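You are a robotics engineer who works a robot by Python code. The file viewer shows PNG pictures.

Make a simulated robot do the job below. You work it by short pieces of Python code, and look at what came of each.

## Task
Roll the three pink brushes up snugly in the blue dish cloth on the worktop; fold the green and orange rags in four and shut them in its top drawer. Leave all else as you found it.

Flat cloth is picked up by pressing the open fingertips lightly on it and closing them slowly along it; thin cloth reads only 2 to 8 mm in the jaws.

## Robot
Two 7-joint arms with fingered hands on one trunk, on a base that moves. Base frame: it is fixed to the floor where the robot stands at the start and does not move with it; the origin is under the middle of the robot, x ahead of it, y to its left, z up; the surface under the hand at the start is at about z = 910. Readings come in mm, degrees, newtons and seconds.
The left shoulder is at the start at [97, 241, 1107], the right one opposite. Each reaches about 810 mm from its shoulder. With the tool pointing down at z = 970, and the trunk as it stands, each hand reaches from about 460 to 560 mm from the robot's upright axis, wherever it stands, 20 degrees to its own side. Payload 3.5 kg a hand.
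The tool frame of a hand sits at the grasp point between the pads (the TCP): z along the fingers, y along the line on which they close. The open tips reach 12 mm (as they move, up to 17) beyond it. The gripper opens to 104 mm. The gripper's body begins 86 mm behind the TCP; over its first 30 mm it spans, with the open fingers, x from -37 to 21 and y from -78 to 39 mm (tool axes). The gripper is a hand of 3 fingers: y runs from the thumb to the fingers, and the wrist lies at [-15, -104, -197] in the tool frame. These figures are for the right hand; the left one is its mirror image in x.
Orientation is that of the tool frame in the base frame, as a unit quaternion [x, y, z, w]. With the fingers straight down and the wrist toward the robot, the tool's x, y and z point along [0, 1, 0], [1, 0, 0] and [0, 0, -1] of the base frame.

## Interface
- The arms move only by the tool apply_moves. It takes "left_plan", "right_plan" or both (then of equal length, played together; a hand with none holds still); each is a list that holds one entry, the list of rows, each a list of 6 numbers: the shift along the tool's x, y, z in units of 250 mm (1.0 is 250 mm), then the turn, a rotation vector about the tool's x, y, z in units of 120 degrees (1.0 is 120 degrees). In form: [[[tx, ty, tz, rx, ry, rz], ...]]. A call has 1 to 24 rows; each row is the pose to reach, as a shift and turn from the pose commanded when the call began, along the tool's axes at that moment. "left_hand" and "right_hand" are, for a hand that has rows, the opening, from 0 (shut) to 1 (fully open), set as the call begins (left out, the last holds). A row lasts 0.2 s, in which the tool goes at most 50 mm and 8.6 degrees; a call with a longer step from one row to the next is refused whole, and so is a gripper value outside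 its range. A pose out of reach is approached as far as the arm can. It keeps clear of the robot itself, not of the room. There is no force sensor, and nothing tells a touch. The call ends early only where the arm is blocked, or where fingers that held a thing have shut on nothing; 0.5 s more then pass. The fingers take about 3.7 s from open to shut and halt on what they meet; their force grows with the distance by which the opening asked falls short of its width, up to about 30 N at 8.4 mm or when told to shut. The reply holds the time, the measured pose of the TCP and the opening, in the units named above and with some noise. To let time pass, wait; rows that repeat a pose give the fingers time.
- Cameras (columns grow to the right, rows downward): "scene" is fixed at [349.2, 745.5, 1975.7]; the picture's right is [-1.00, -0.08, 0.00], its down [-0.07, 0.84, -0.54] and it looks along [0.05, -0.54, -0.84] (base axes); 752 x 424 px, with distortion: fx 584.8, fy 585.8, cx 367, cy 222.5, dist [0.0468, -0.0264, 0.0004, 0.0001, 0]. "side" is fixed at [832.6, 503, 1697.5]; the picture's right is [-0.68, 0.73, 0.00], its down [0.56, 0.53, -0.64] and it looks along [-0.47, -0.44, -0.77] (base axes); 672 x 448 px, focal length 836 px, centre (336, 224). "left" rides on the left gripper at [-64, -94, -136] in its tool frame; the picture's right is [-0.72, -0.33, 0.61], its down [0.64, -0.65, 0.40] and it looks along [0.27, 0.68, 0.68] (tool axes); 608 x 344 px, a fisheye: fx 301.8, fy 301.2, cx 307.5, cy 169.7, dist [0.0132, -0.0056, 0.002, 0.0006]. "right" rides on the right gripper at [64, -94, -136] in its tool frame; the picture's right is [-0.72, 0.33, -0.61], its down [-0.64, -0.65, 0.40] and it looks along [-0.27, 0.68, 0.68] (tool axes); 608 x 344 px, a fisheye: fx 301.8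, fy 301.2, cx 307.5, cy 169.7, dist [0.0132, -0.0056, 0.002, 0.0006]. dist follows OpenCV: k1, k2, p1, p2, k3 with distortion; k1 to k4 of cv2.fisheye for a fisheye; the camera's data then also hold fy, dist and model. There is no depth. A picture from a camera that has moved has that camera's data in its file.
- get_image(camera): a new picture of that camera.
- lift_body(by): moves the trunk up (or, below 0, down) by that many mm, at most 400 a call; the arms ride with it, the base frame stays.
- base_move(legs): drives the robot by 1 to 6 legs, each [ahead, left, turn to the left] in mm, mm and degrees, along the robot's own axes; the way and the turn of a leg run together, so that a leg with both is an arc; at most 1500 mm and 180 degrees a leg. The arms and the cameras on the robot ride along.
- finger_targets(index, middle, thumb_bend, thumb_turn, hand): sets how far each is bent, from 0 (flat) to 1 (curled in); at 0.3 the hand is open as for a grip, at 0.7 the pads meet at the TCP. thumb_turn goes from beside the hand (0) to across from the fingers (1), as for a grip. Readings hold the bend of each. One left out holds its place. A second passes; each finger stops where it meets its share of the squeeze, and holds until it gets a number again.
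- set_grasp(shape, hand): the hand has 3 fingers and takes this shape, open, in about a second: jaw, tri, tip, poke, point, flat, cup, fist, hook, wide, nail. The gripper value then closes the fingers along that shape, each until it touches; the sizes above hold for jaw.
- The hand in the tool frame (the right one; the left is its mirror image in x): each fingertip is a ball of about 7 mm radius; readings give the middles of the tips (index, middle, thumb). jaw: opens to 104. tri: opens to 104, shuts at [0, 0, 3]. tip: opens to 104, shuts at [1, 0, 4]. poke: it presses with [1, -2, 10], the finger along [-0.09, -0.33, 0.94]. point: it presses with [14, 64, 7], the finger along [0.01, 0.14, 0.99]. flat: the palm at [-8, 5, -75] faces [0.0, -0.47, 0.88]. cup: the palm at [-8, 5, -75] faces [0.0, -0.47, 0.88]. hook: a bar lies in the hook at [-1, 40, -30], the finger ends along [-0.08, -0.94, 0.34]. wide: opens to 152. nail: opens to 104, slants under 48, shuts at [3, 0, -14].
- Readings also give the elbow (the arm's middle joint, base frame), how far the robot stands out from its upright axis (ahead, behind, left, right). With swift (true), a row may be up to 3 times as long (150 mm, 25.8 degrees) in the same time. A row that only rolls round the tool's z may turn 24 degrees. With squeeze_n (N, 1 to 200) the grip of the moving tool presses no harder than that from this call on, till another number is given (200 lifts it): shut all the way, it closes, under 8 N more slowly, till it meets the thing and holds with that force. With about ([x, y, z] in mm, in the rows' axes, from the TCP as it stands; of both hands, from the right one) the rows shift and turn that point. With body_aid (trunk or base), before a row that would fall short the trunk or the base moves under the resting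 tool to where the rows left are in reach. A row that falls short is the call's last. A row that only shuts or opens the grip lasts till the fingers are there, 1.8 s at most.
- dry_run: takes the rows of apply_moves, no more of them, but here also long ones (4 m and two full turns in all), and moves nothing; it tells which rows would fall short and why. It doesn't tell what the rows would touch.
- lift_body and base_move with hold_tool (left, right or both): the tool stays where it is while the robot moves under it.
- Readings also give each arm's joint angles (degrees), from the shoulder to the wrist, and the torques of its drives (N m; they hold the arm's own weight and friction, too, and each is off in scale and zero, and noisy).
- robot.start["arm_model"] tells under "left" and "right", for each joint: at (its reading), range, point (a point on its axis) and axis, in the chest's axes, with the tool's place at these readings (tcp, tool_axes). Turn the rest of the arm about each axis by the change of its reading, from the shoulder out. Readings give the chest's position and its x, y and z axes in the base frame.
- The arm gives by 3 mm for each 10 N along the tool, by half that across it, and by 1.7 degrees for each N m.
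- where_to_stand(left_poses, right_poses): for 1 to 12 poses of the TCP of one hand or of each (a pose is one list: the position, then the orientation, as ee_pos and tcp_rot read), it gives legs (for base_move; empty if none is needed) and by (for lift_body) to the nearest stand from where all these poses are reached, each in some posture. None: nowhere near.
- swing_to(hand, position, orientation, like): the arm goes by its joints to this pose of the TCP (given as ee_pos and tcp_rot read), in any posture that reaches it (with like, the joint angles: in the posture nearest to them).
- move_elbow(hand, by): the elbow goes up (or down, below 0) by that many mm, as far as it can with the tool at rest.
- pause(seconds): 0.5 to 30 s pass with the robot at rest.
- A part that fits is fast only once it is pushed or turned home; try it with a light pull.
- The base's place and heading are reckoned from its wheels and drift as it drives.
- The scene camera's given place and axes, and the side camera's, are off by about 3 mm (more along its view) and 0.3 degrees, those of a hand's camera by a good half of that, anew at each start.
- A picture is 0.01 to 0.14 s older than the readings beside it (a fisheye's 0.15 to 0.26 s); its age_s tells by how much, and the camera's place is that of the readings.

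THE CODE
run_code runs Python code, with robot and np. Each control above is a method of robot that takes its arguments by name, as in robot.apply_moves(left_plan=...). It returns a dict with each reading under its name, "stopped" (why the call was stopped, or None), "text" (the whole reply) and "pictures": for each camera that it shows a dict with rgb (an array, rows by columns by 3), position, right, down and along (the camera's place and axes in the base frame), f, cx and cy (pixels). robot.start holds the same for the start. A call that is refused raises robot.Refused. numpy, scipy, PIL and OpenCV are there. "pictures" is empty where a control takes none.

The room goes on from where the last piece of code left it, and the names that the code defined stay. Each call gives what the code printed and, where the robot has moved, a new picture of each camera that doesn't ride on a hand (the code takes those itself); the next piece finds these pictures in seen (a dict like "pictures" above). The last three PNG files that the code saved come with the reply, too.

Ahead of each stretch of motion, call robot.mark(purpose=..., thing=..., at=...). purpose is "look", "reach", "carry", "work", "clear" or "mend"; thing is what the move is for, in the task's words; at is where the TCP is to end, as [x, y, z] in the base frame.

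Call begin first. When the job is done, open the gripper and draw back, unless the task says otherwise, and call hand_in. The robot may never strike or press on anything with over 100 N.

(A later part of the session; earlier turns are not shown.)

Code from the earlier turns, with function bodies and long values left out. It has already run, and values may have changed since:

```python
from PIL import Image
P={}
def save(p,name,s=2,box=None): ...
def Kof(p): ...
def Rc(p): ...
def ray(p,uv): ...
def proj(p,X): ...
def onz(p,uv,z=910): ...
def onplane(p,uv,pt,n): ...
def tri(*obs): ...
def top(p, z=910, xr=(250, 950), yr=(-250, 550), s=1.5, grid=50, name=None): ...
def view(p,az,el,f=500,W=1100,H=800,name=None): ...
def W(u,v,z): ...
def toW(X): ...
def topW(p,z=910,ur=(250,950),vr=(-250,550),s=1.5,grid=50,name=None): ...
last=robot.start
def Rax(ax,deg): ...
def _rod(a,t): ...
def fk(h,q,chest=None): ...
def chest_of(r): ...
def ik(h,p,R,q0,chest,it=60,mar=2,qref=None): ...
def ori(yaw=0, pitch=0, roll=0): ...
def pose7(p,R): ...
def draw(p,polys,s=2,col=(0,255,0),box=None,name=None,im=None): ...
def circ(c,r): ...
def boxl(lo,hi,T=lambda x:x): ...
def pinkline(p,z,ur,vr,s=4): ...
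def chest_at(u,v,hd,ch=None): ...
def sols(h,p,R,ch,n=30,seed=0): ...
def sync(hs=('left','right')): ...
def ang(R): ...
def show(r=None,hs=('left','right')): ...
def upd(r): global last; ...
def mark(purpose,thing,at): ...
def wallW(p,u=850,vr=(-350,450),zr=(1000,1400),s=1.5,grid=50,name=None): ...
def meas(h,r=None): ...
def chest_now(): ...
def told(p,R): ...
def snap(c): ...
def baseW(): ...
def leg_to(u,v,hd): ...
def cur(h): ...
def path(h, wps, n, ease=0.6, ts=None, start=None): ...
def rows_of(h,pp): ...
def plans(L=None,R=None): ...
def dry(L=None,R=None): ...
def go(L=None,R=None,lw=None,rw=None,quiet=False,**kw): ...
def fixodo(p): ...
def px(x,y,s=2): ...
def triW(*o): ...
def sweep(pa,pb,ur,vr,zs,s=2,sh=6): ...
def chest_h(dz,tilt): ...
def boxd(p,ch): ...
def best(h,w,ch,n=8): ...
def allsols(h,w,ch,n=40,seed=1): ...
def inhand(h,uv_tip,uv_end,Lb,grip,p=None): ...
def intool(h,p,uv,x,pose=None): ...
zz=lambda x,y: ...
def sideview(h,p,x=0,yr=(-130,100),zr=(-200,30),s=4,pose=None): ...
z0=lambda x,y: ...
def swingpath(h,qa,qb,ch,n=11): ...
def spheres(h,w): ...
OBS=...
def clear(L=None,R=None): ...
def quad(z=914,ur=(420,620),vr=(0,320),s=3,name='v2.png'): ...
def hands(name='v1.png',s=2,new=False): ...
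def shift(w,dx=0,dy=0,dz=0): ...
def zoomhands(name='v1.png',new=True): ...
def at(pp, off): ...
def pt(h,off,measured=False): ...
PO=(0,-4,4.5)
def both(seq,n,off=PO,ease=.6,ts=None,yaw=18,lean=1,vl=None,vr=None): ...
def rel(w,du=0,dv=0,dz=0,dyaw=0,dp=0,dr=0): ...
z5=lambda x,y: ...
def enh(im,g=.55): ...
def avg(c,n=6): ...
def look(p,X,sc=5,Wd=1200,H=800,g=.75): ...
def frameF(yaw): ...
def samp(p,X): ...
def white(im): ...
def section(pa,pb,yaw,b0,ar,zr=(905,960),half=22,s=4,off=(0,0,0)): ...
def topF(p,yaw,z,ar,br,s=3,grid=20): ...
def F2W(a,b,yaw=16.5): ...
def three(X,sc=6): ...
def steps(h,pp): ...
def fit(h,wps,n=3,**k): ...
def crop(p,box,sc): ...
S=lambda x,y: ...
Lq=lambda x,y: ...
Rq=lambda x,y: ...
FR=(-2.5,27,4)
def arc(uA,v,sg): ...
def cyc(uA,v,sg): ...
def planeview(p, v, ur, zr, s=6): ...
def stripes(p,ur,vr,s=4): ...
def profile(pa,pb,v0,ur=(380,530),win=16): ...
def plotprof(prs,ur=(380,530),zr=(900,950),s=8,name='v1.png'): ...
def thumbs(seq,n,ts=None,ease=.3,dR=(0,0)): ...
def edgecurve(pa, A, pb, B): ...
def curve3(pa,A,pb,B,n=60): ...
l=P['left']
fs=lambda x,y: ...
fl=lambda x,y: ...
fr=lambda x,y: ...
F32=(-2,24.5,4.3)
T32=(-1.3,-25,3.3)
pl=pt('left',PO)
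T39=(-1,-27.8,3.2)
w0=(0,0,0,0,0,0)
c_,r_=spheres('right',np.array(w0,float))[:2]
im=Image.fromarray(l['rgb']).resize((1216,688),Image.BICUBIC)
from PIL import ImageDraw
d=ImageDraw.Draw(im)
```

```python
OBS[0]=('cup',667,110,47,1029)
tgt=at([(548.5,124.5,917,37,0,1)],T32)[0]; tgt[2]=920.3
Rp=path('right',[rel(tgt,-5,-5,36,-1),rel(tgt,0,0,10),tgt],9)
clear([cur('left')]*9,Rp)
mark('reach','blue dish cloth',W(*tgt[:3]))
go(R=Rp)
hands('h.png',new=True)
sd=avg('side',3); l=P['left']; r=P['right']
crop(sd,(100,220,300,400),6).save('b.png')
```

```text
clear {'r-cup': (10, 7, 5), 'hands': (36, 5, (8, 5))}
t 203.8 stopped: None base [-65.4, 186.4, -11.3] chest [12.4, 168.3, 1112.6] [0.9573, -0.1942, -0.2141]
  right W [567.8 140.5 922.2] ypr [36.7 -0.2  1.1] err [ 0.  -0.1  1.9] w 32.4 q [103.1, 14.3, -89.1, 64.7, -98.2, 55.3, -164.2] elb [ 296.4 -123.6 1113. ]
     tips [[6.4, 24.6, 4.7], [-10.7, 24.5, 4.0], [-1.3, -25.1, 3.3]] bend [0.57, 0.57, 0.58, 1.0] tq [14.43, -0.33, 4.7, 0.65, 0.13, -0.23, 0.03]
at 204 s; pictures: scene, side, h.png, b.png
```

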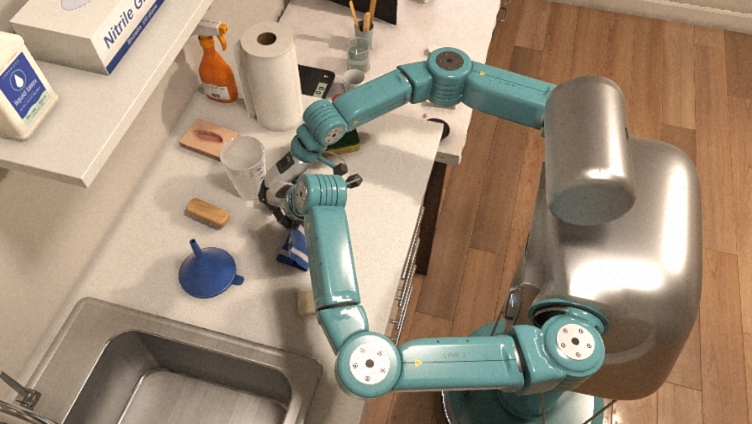

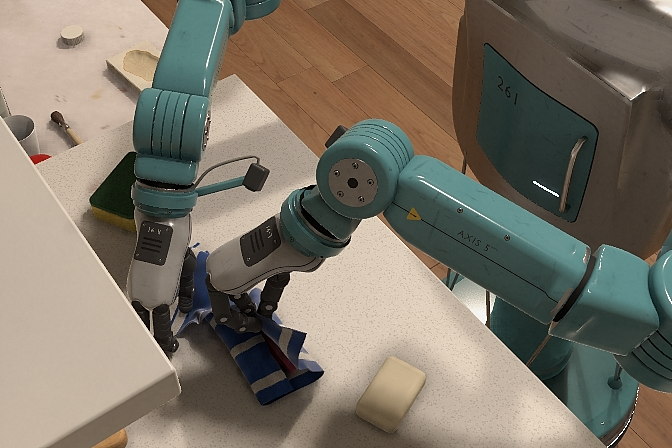

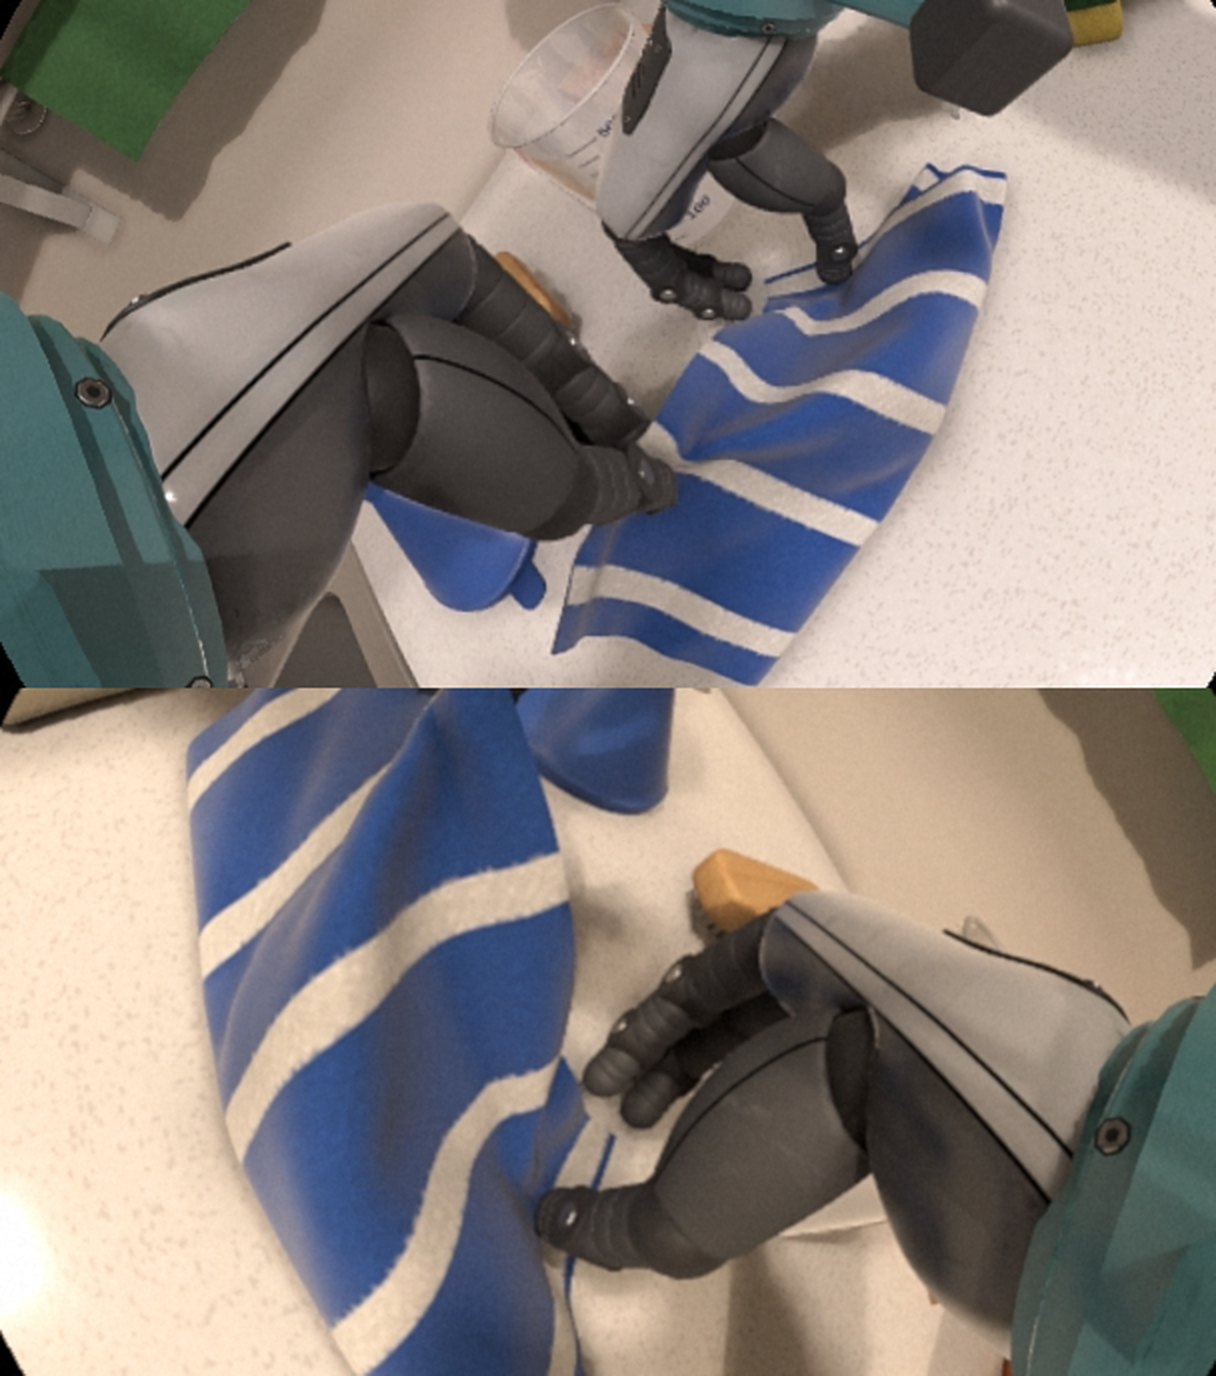

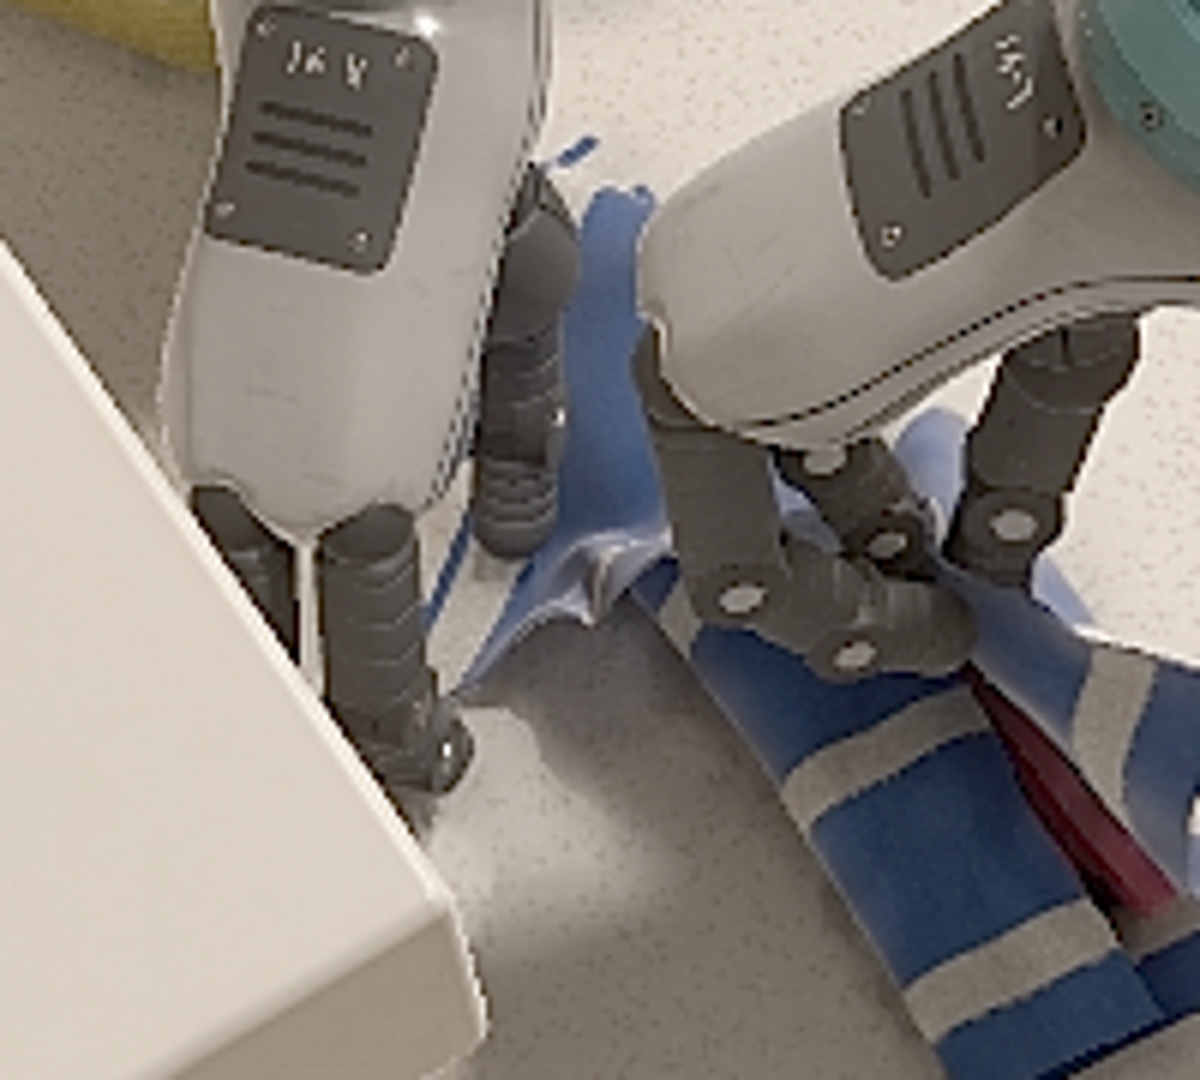

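```python
c0=cur('right')
Rp=np.array([shift(c0,0,-s_,0) for s_ in [2.3,4.6,7,9.3,11.6,13.5,14,14]])
go(R=Rp,rw=0,squeeze_n=14)
hands('h.png',new=True)
sd=avg('side',3); l=P['left']; r=P['right']
crop(sd,(100,220,300,400),6).save('b.png')
```

```text
t 205.8 stopped: None base [-65.4, 186.4, -11.3] chest [12.4, 168.3, 1112.5] [0.9573, -0.1942, -0.2141]
  right W [556.6 132.5 922.8] ypr [36.8 -0.   1.1] err [0.  0.4 2.5] w 0.0 q [103.4, 17.5, -89.5, 70.2, -99.4, 55.4, -161.3] elb [ 293.3 -139.5 1114. ]
     tips [[2.9, 3.3, 4.1], [-11.4, 1.7, 3.6], [-0.9, -9.0, 4.1]] bend [0.69, 0.71, 0.7, 1.0] tq [13.35, 0.95, 4.38, 0.67, -0.14, -0.02, 0.02]
at 206 s; pictures: scene, side, h.png, b.png
```

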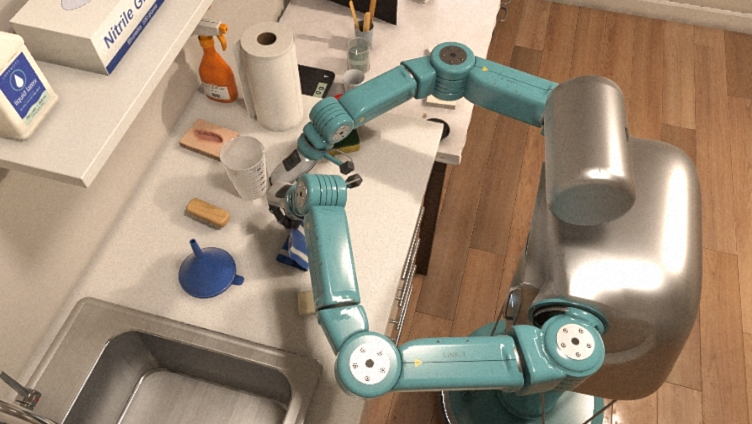

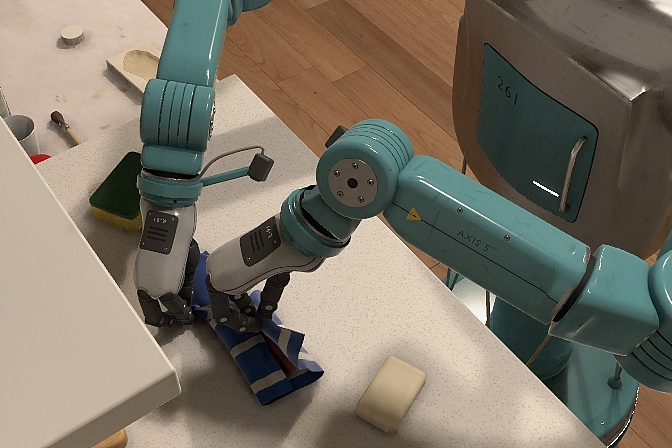

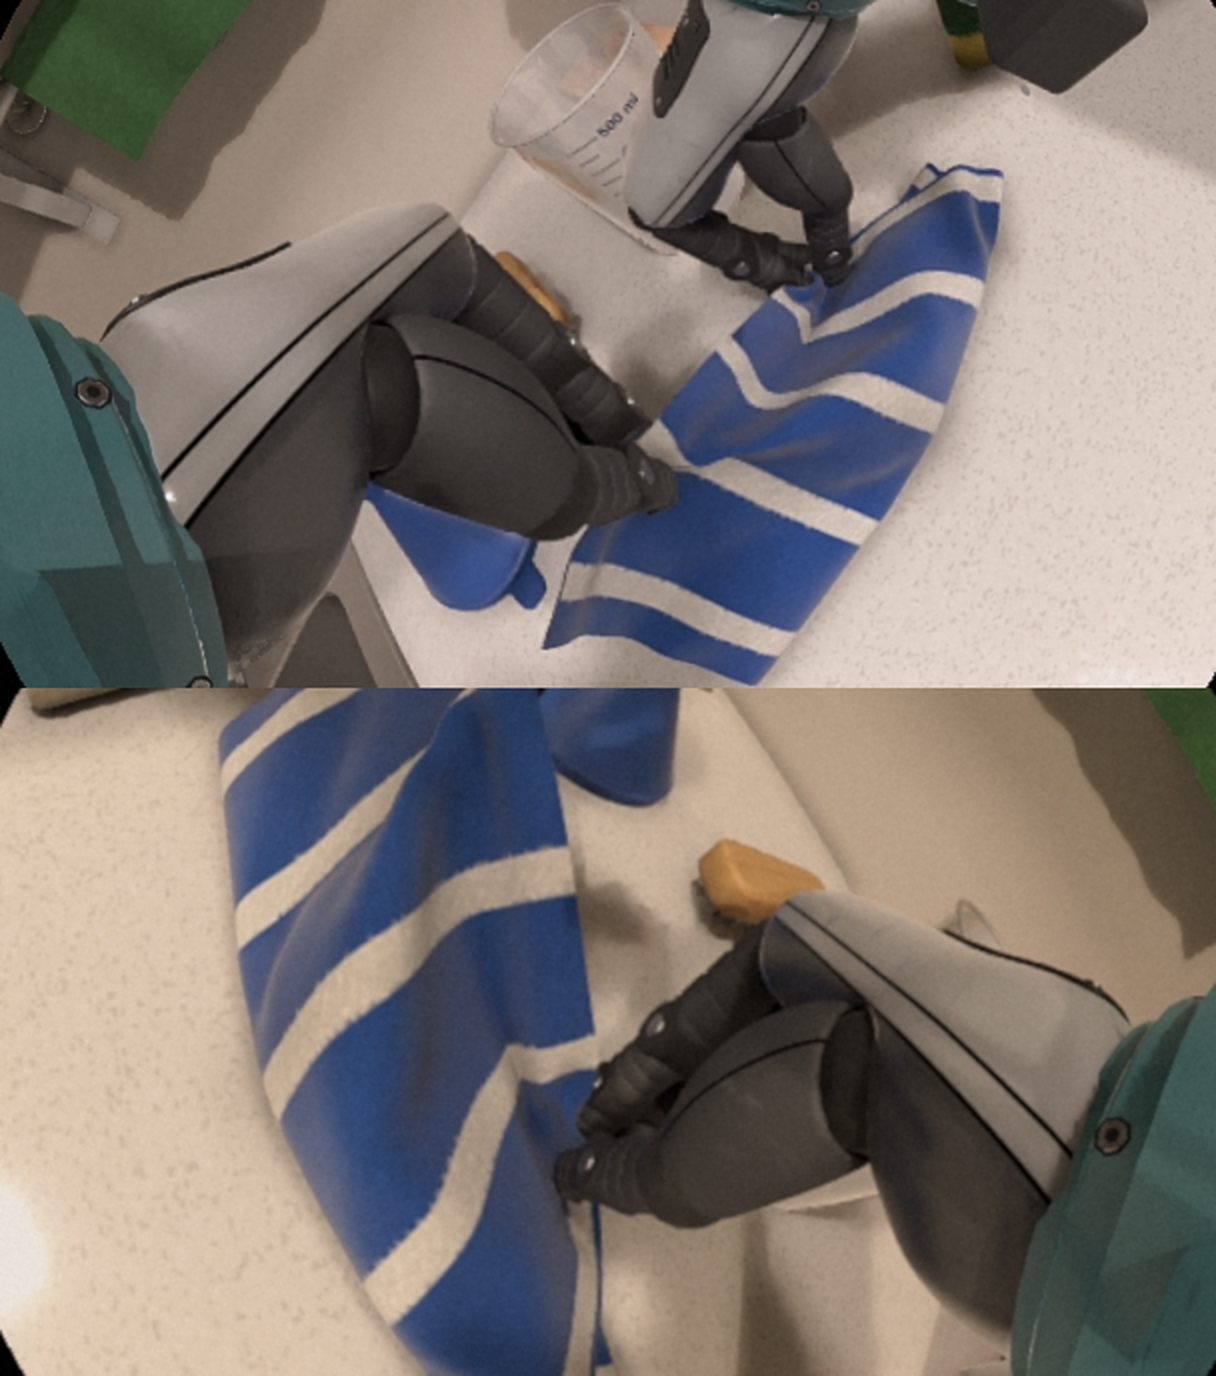

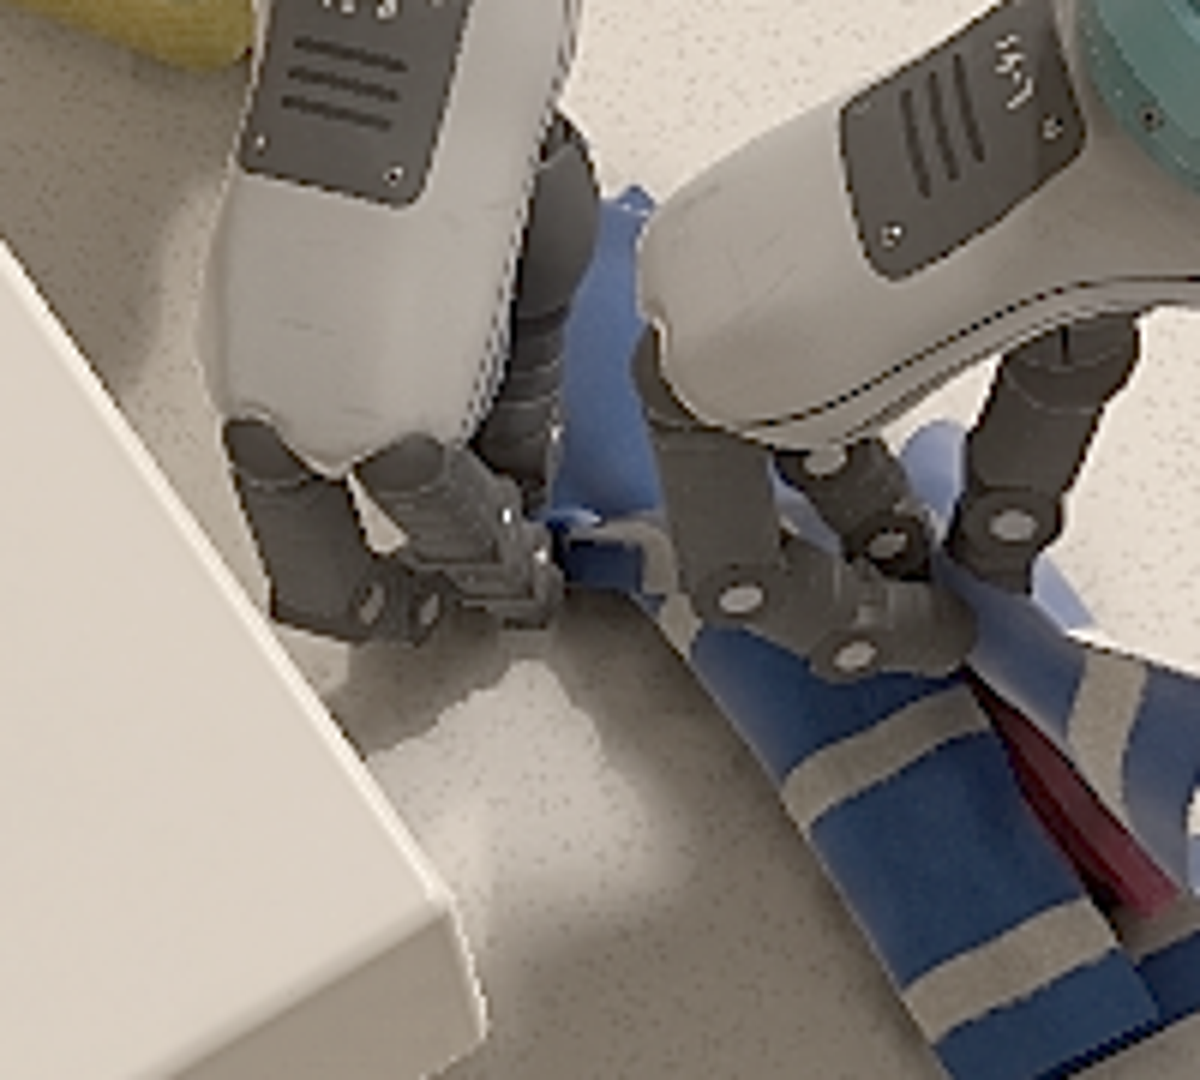

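```python
pl=pt('left',PO); pr=pt('right',PO); print(pl,pr)
n=11
Lq=path('left',[(503,227,1002,-18,0,-1)],n,start=pl)
Rq=path('right',[(543,120,942,34,0,1),(520,98,978,25,0,1),(503,88,1002,18,0,1)],n,start=pr)
print(np.linalg.norm(Lq[:,:3]-Rq[:,:3],axis=1))
Lp,Rp=at(Lq,PO),at(Rq,PO)
clear(Lp,Rp)
mark('work','blue dish cloth',W(*Rp[-1][:3]))
go(L=Lp,R=Rp)
hands('h.png',new=True)
sd=avg('side',3); l=P['left']; r=P['right']
crop(sd,(150,220,380,430),5).save('b.png')
```

```text
[ 512.  231. 1000.  -22.   -0.    0.] [553.3 129.8 915.8  37.   -0.    1. ]
[135.7 132.8 130.  128.3 128.7 130.7 132.9 134.8 136.6 138.  139. ]
clear {'r-cup': (20, 0, 5), 'hands': (38, 10, (0, 0))}
t 208.6 stopped: None base [-65.4, 186.4, -11.3] chest [12.9, 168.2, 1112.1] [0.9572, -0.1941, -0.2149]
  left W [ 506.8  226.1 1006.5] ypr [-18.3   0.   -0.8] err [0.  0.2 0. ] w 0.0 q [106.3, 27.7, -77.4, 93.1, 67.3, -78.5, 48.4] elb [ 283.7  519.4 1133. ]
     tips [[-2.0, 3.8, 4.3], [10.6, 0.8, 3.8], [0.7, -7.7, 4.0]] bend [0.68, 0.71, 0.7, 1.0] tq [14.02, -2.03, 6.09, -0.09, -0.43, 0.4, -0.02]
  right W [ 506.8   89.3 1006.5] ypr [17.8  0.1  1. ] err [-0.1  0.2  0. ] w 0.0 q [116.3, 27.6, -91.3, 92.0, -104.7, 68.8, -129.3] elb [ 269.5 -190.9 1174. ]
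     tips [[9.2, -0.8, 3.0], [-10.2, 2.0, 5.2], [-0.9, -9.0, 4.1]] bend [0.71, 0.71, 0.7, 1.0] tq [14.46, 0.01, 6.26, -0.47, -0.26, -0.4, 0.04]
at 209 s; pictures: scene, side, h.png, b.png
```

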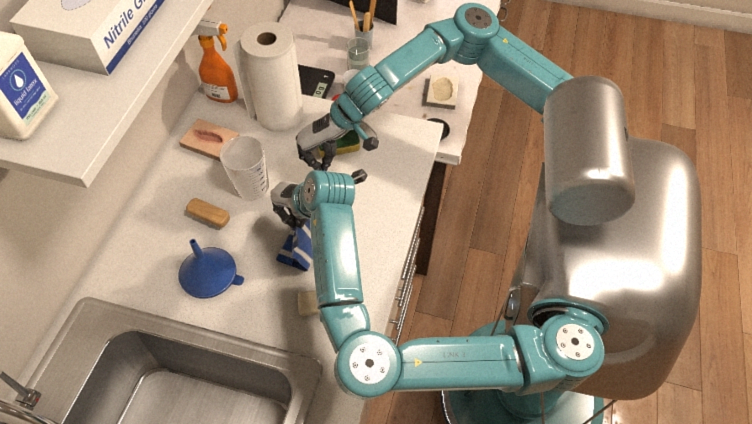

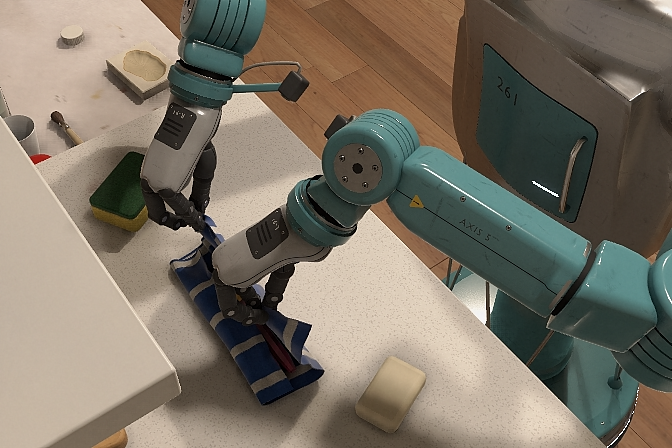

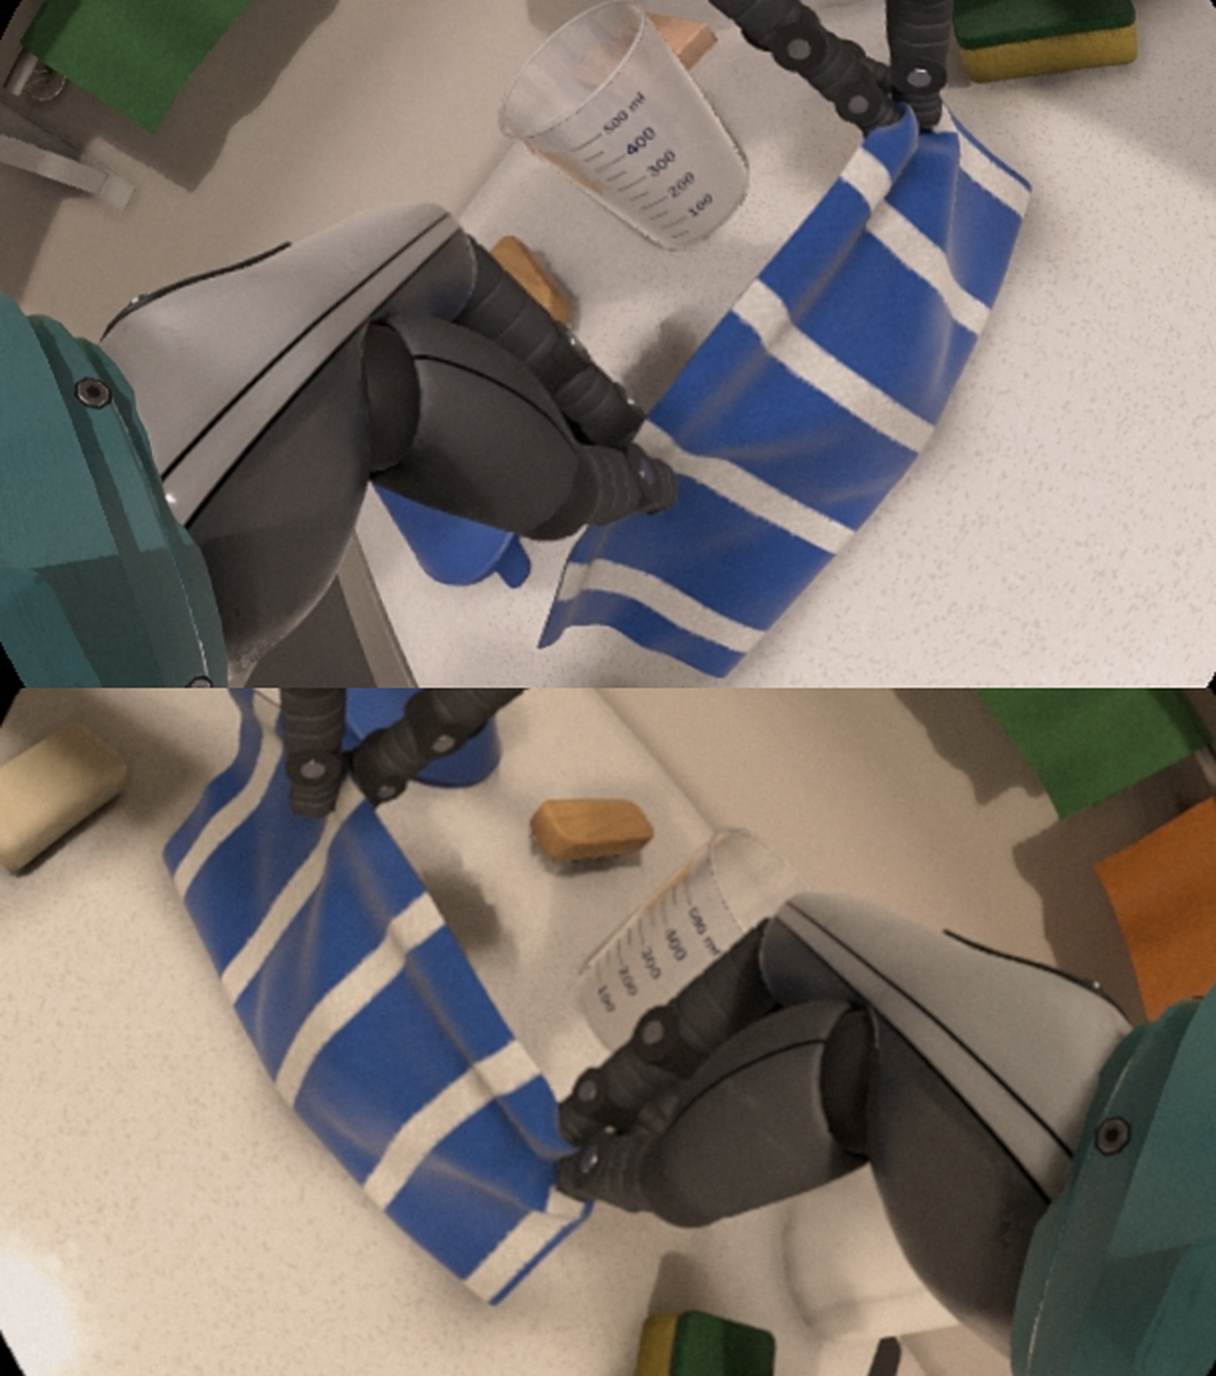

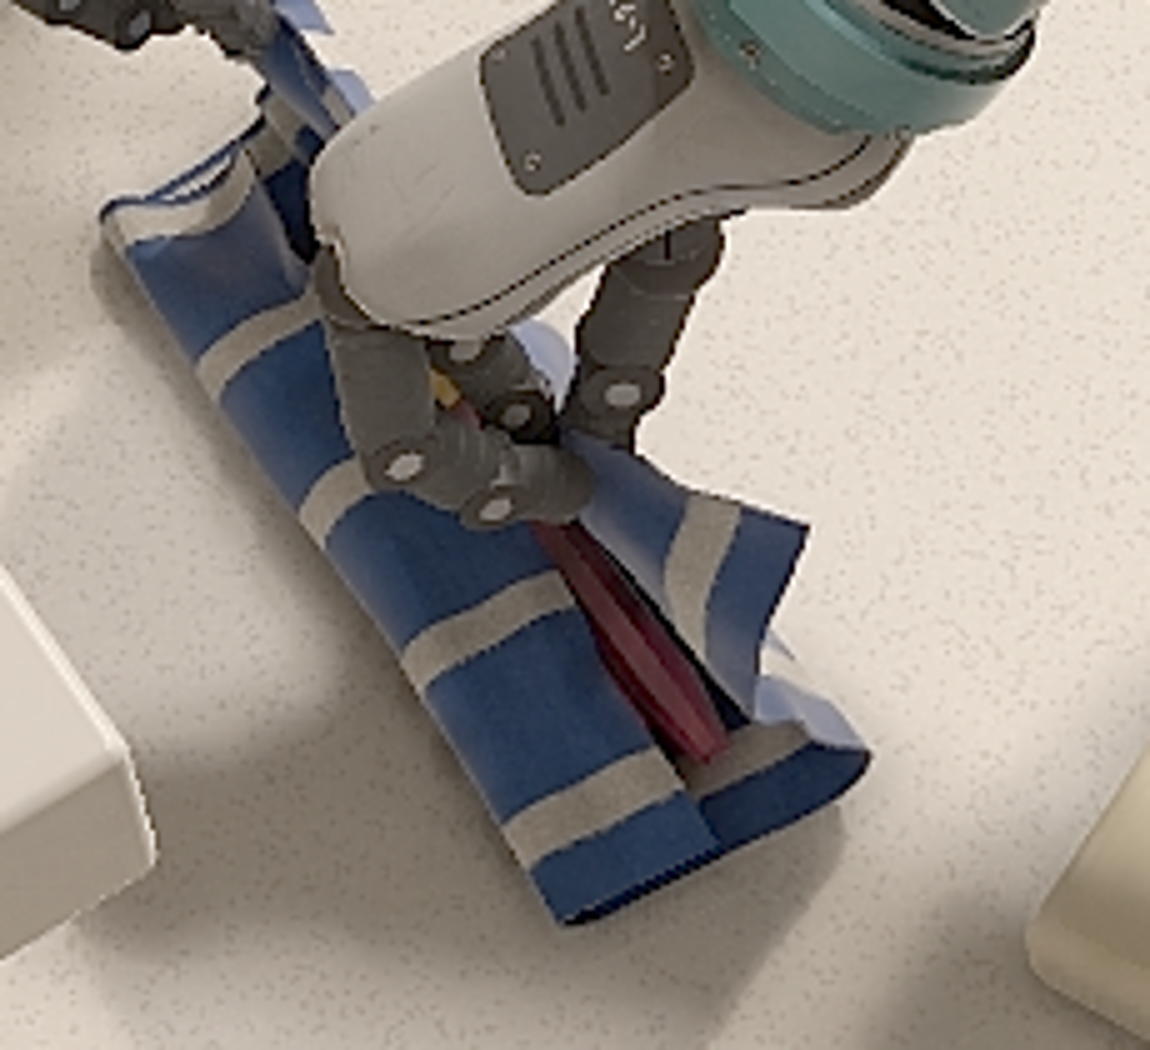

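```python
quad(918,(430,590),(30,320))
prs=[profile(l,r,v0,ur=(440,540)) for v0 in (215,165,116)]
plotprof(prs,ur=(440,560),zr=(900,1010),s=7,name='a.png')
```

```text
at 209 s; pictures: v2.png, a.png
```

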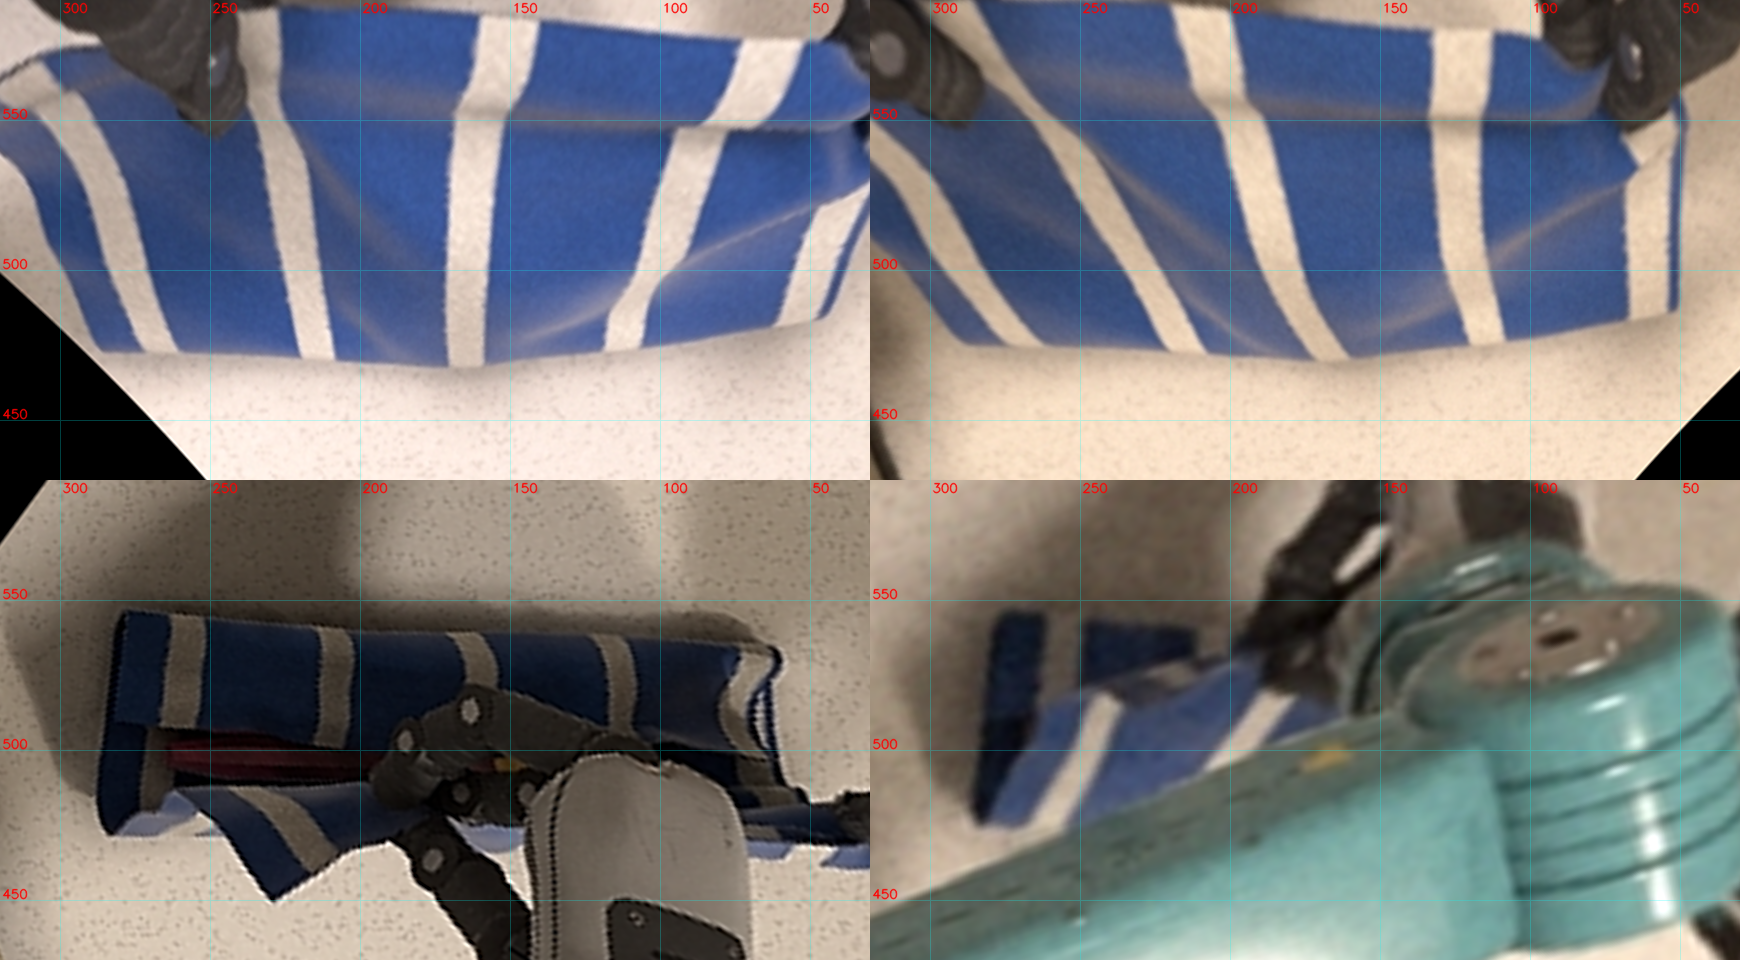

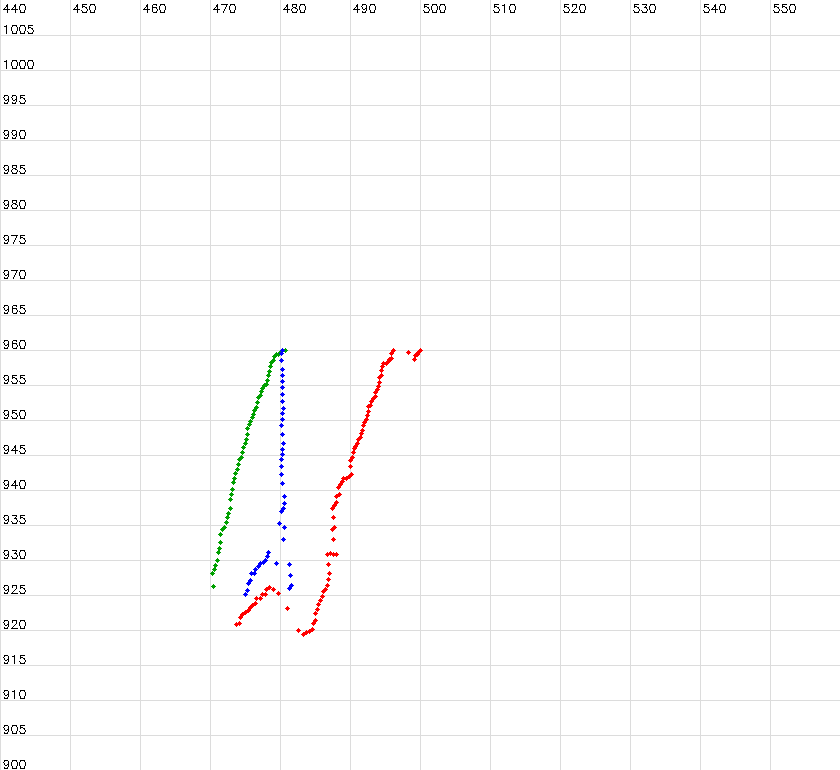

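```python
pl=pt('left',PO); pr=pt('right',PO)
n=8
Lq=path('left',[(513,227,1016,-18,2,-1),(538,227,1009,-18,8,-1)],n,start=pl)
Rq=path('right',[(513,87,1016,18,2,1),(536,86,1009,16,8,1)],n,start=pr)
Lp,Rp=at(Lq,PO),at(Rq,PO)
clear(Lp,Rp)
# check the second half too
for pit,uu in [(15,575),(22,578),(22,583)]:
    clear(at([(uu+2,227,932,-14,pit,-1)],PO),at([(uu,86,932,12,pit,1)],PO))
mark('work','blue dish cloth',W(*Rp[-1][:3]))
go(L=Lp,R=Rp)
hands('h.png',new=True)
sd=avg('side',3); l=P['left']; r=P['right']
crop(sd,(150,220,380,430),5).save('b.png')
quad(918,(430,590),(30,320))
```

```text
clear {'r-cup': (34, 7, 9), 'hands': (38, 0, (0, 0))}
clear {'r-cup': (-1, 0, 9), 'hands': (37, 0, (0, 0))}
clear {'r-cup': (1, 0, 9), 'hands': (42, 0, (0, 0))}
clear {'r-cup': (-4, 0, 9), 'hands': (42, 0, (0, 0))}
t 210.8 stopped: None base [-65.4, 186.4, -11.3] chest [13.0, 168.2, 1112.1] [0.9571, -0.1941, -0.2149]
  left W [ 541.2  226.4 1013.8] ypr [-17.9   8.   -1. ] err [-0.   0.4 -0.2] w 0.0 q [104.7, 28.3, -77.0, 91.7, 60.4, -72.0, 48.2] elb [ 283.1  522.3 1125. ]
     tips [[-2.0, 3.8, 4.3], [10.6, 0.8, 3.8], [0.7, -7.7, 4.0]] bend [0.68, 0.71, 0.7, 1.0] tq [14.13, -0.53, 6.09, 0.23, -0.63, 0.25, 0.01]
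  right W [ 539.6   86.4 1013.8] ypr [16.   8.1  0.9] err [ 0.4 -0.4 -0.2] w 0.0 q [115.3, 28.3, -91.8, 91.5, -113.1, 63.6, -125.9] elb [ 269.1 -194.  1169. ]
     tips [[9.2, -0.8, 3.0], [-10.2, 2.0, 5.2], [-0.9, -9.0, 4.1]] bend [0.71, 0.71, 0.7, 1.0] tq [14.47, 0.1, 6.28, -0.69, -0.36, -0.29, 0.02]
at 211 s; pictures: scene, side, h.png, b.png, v2.png
```

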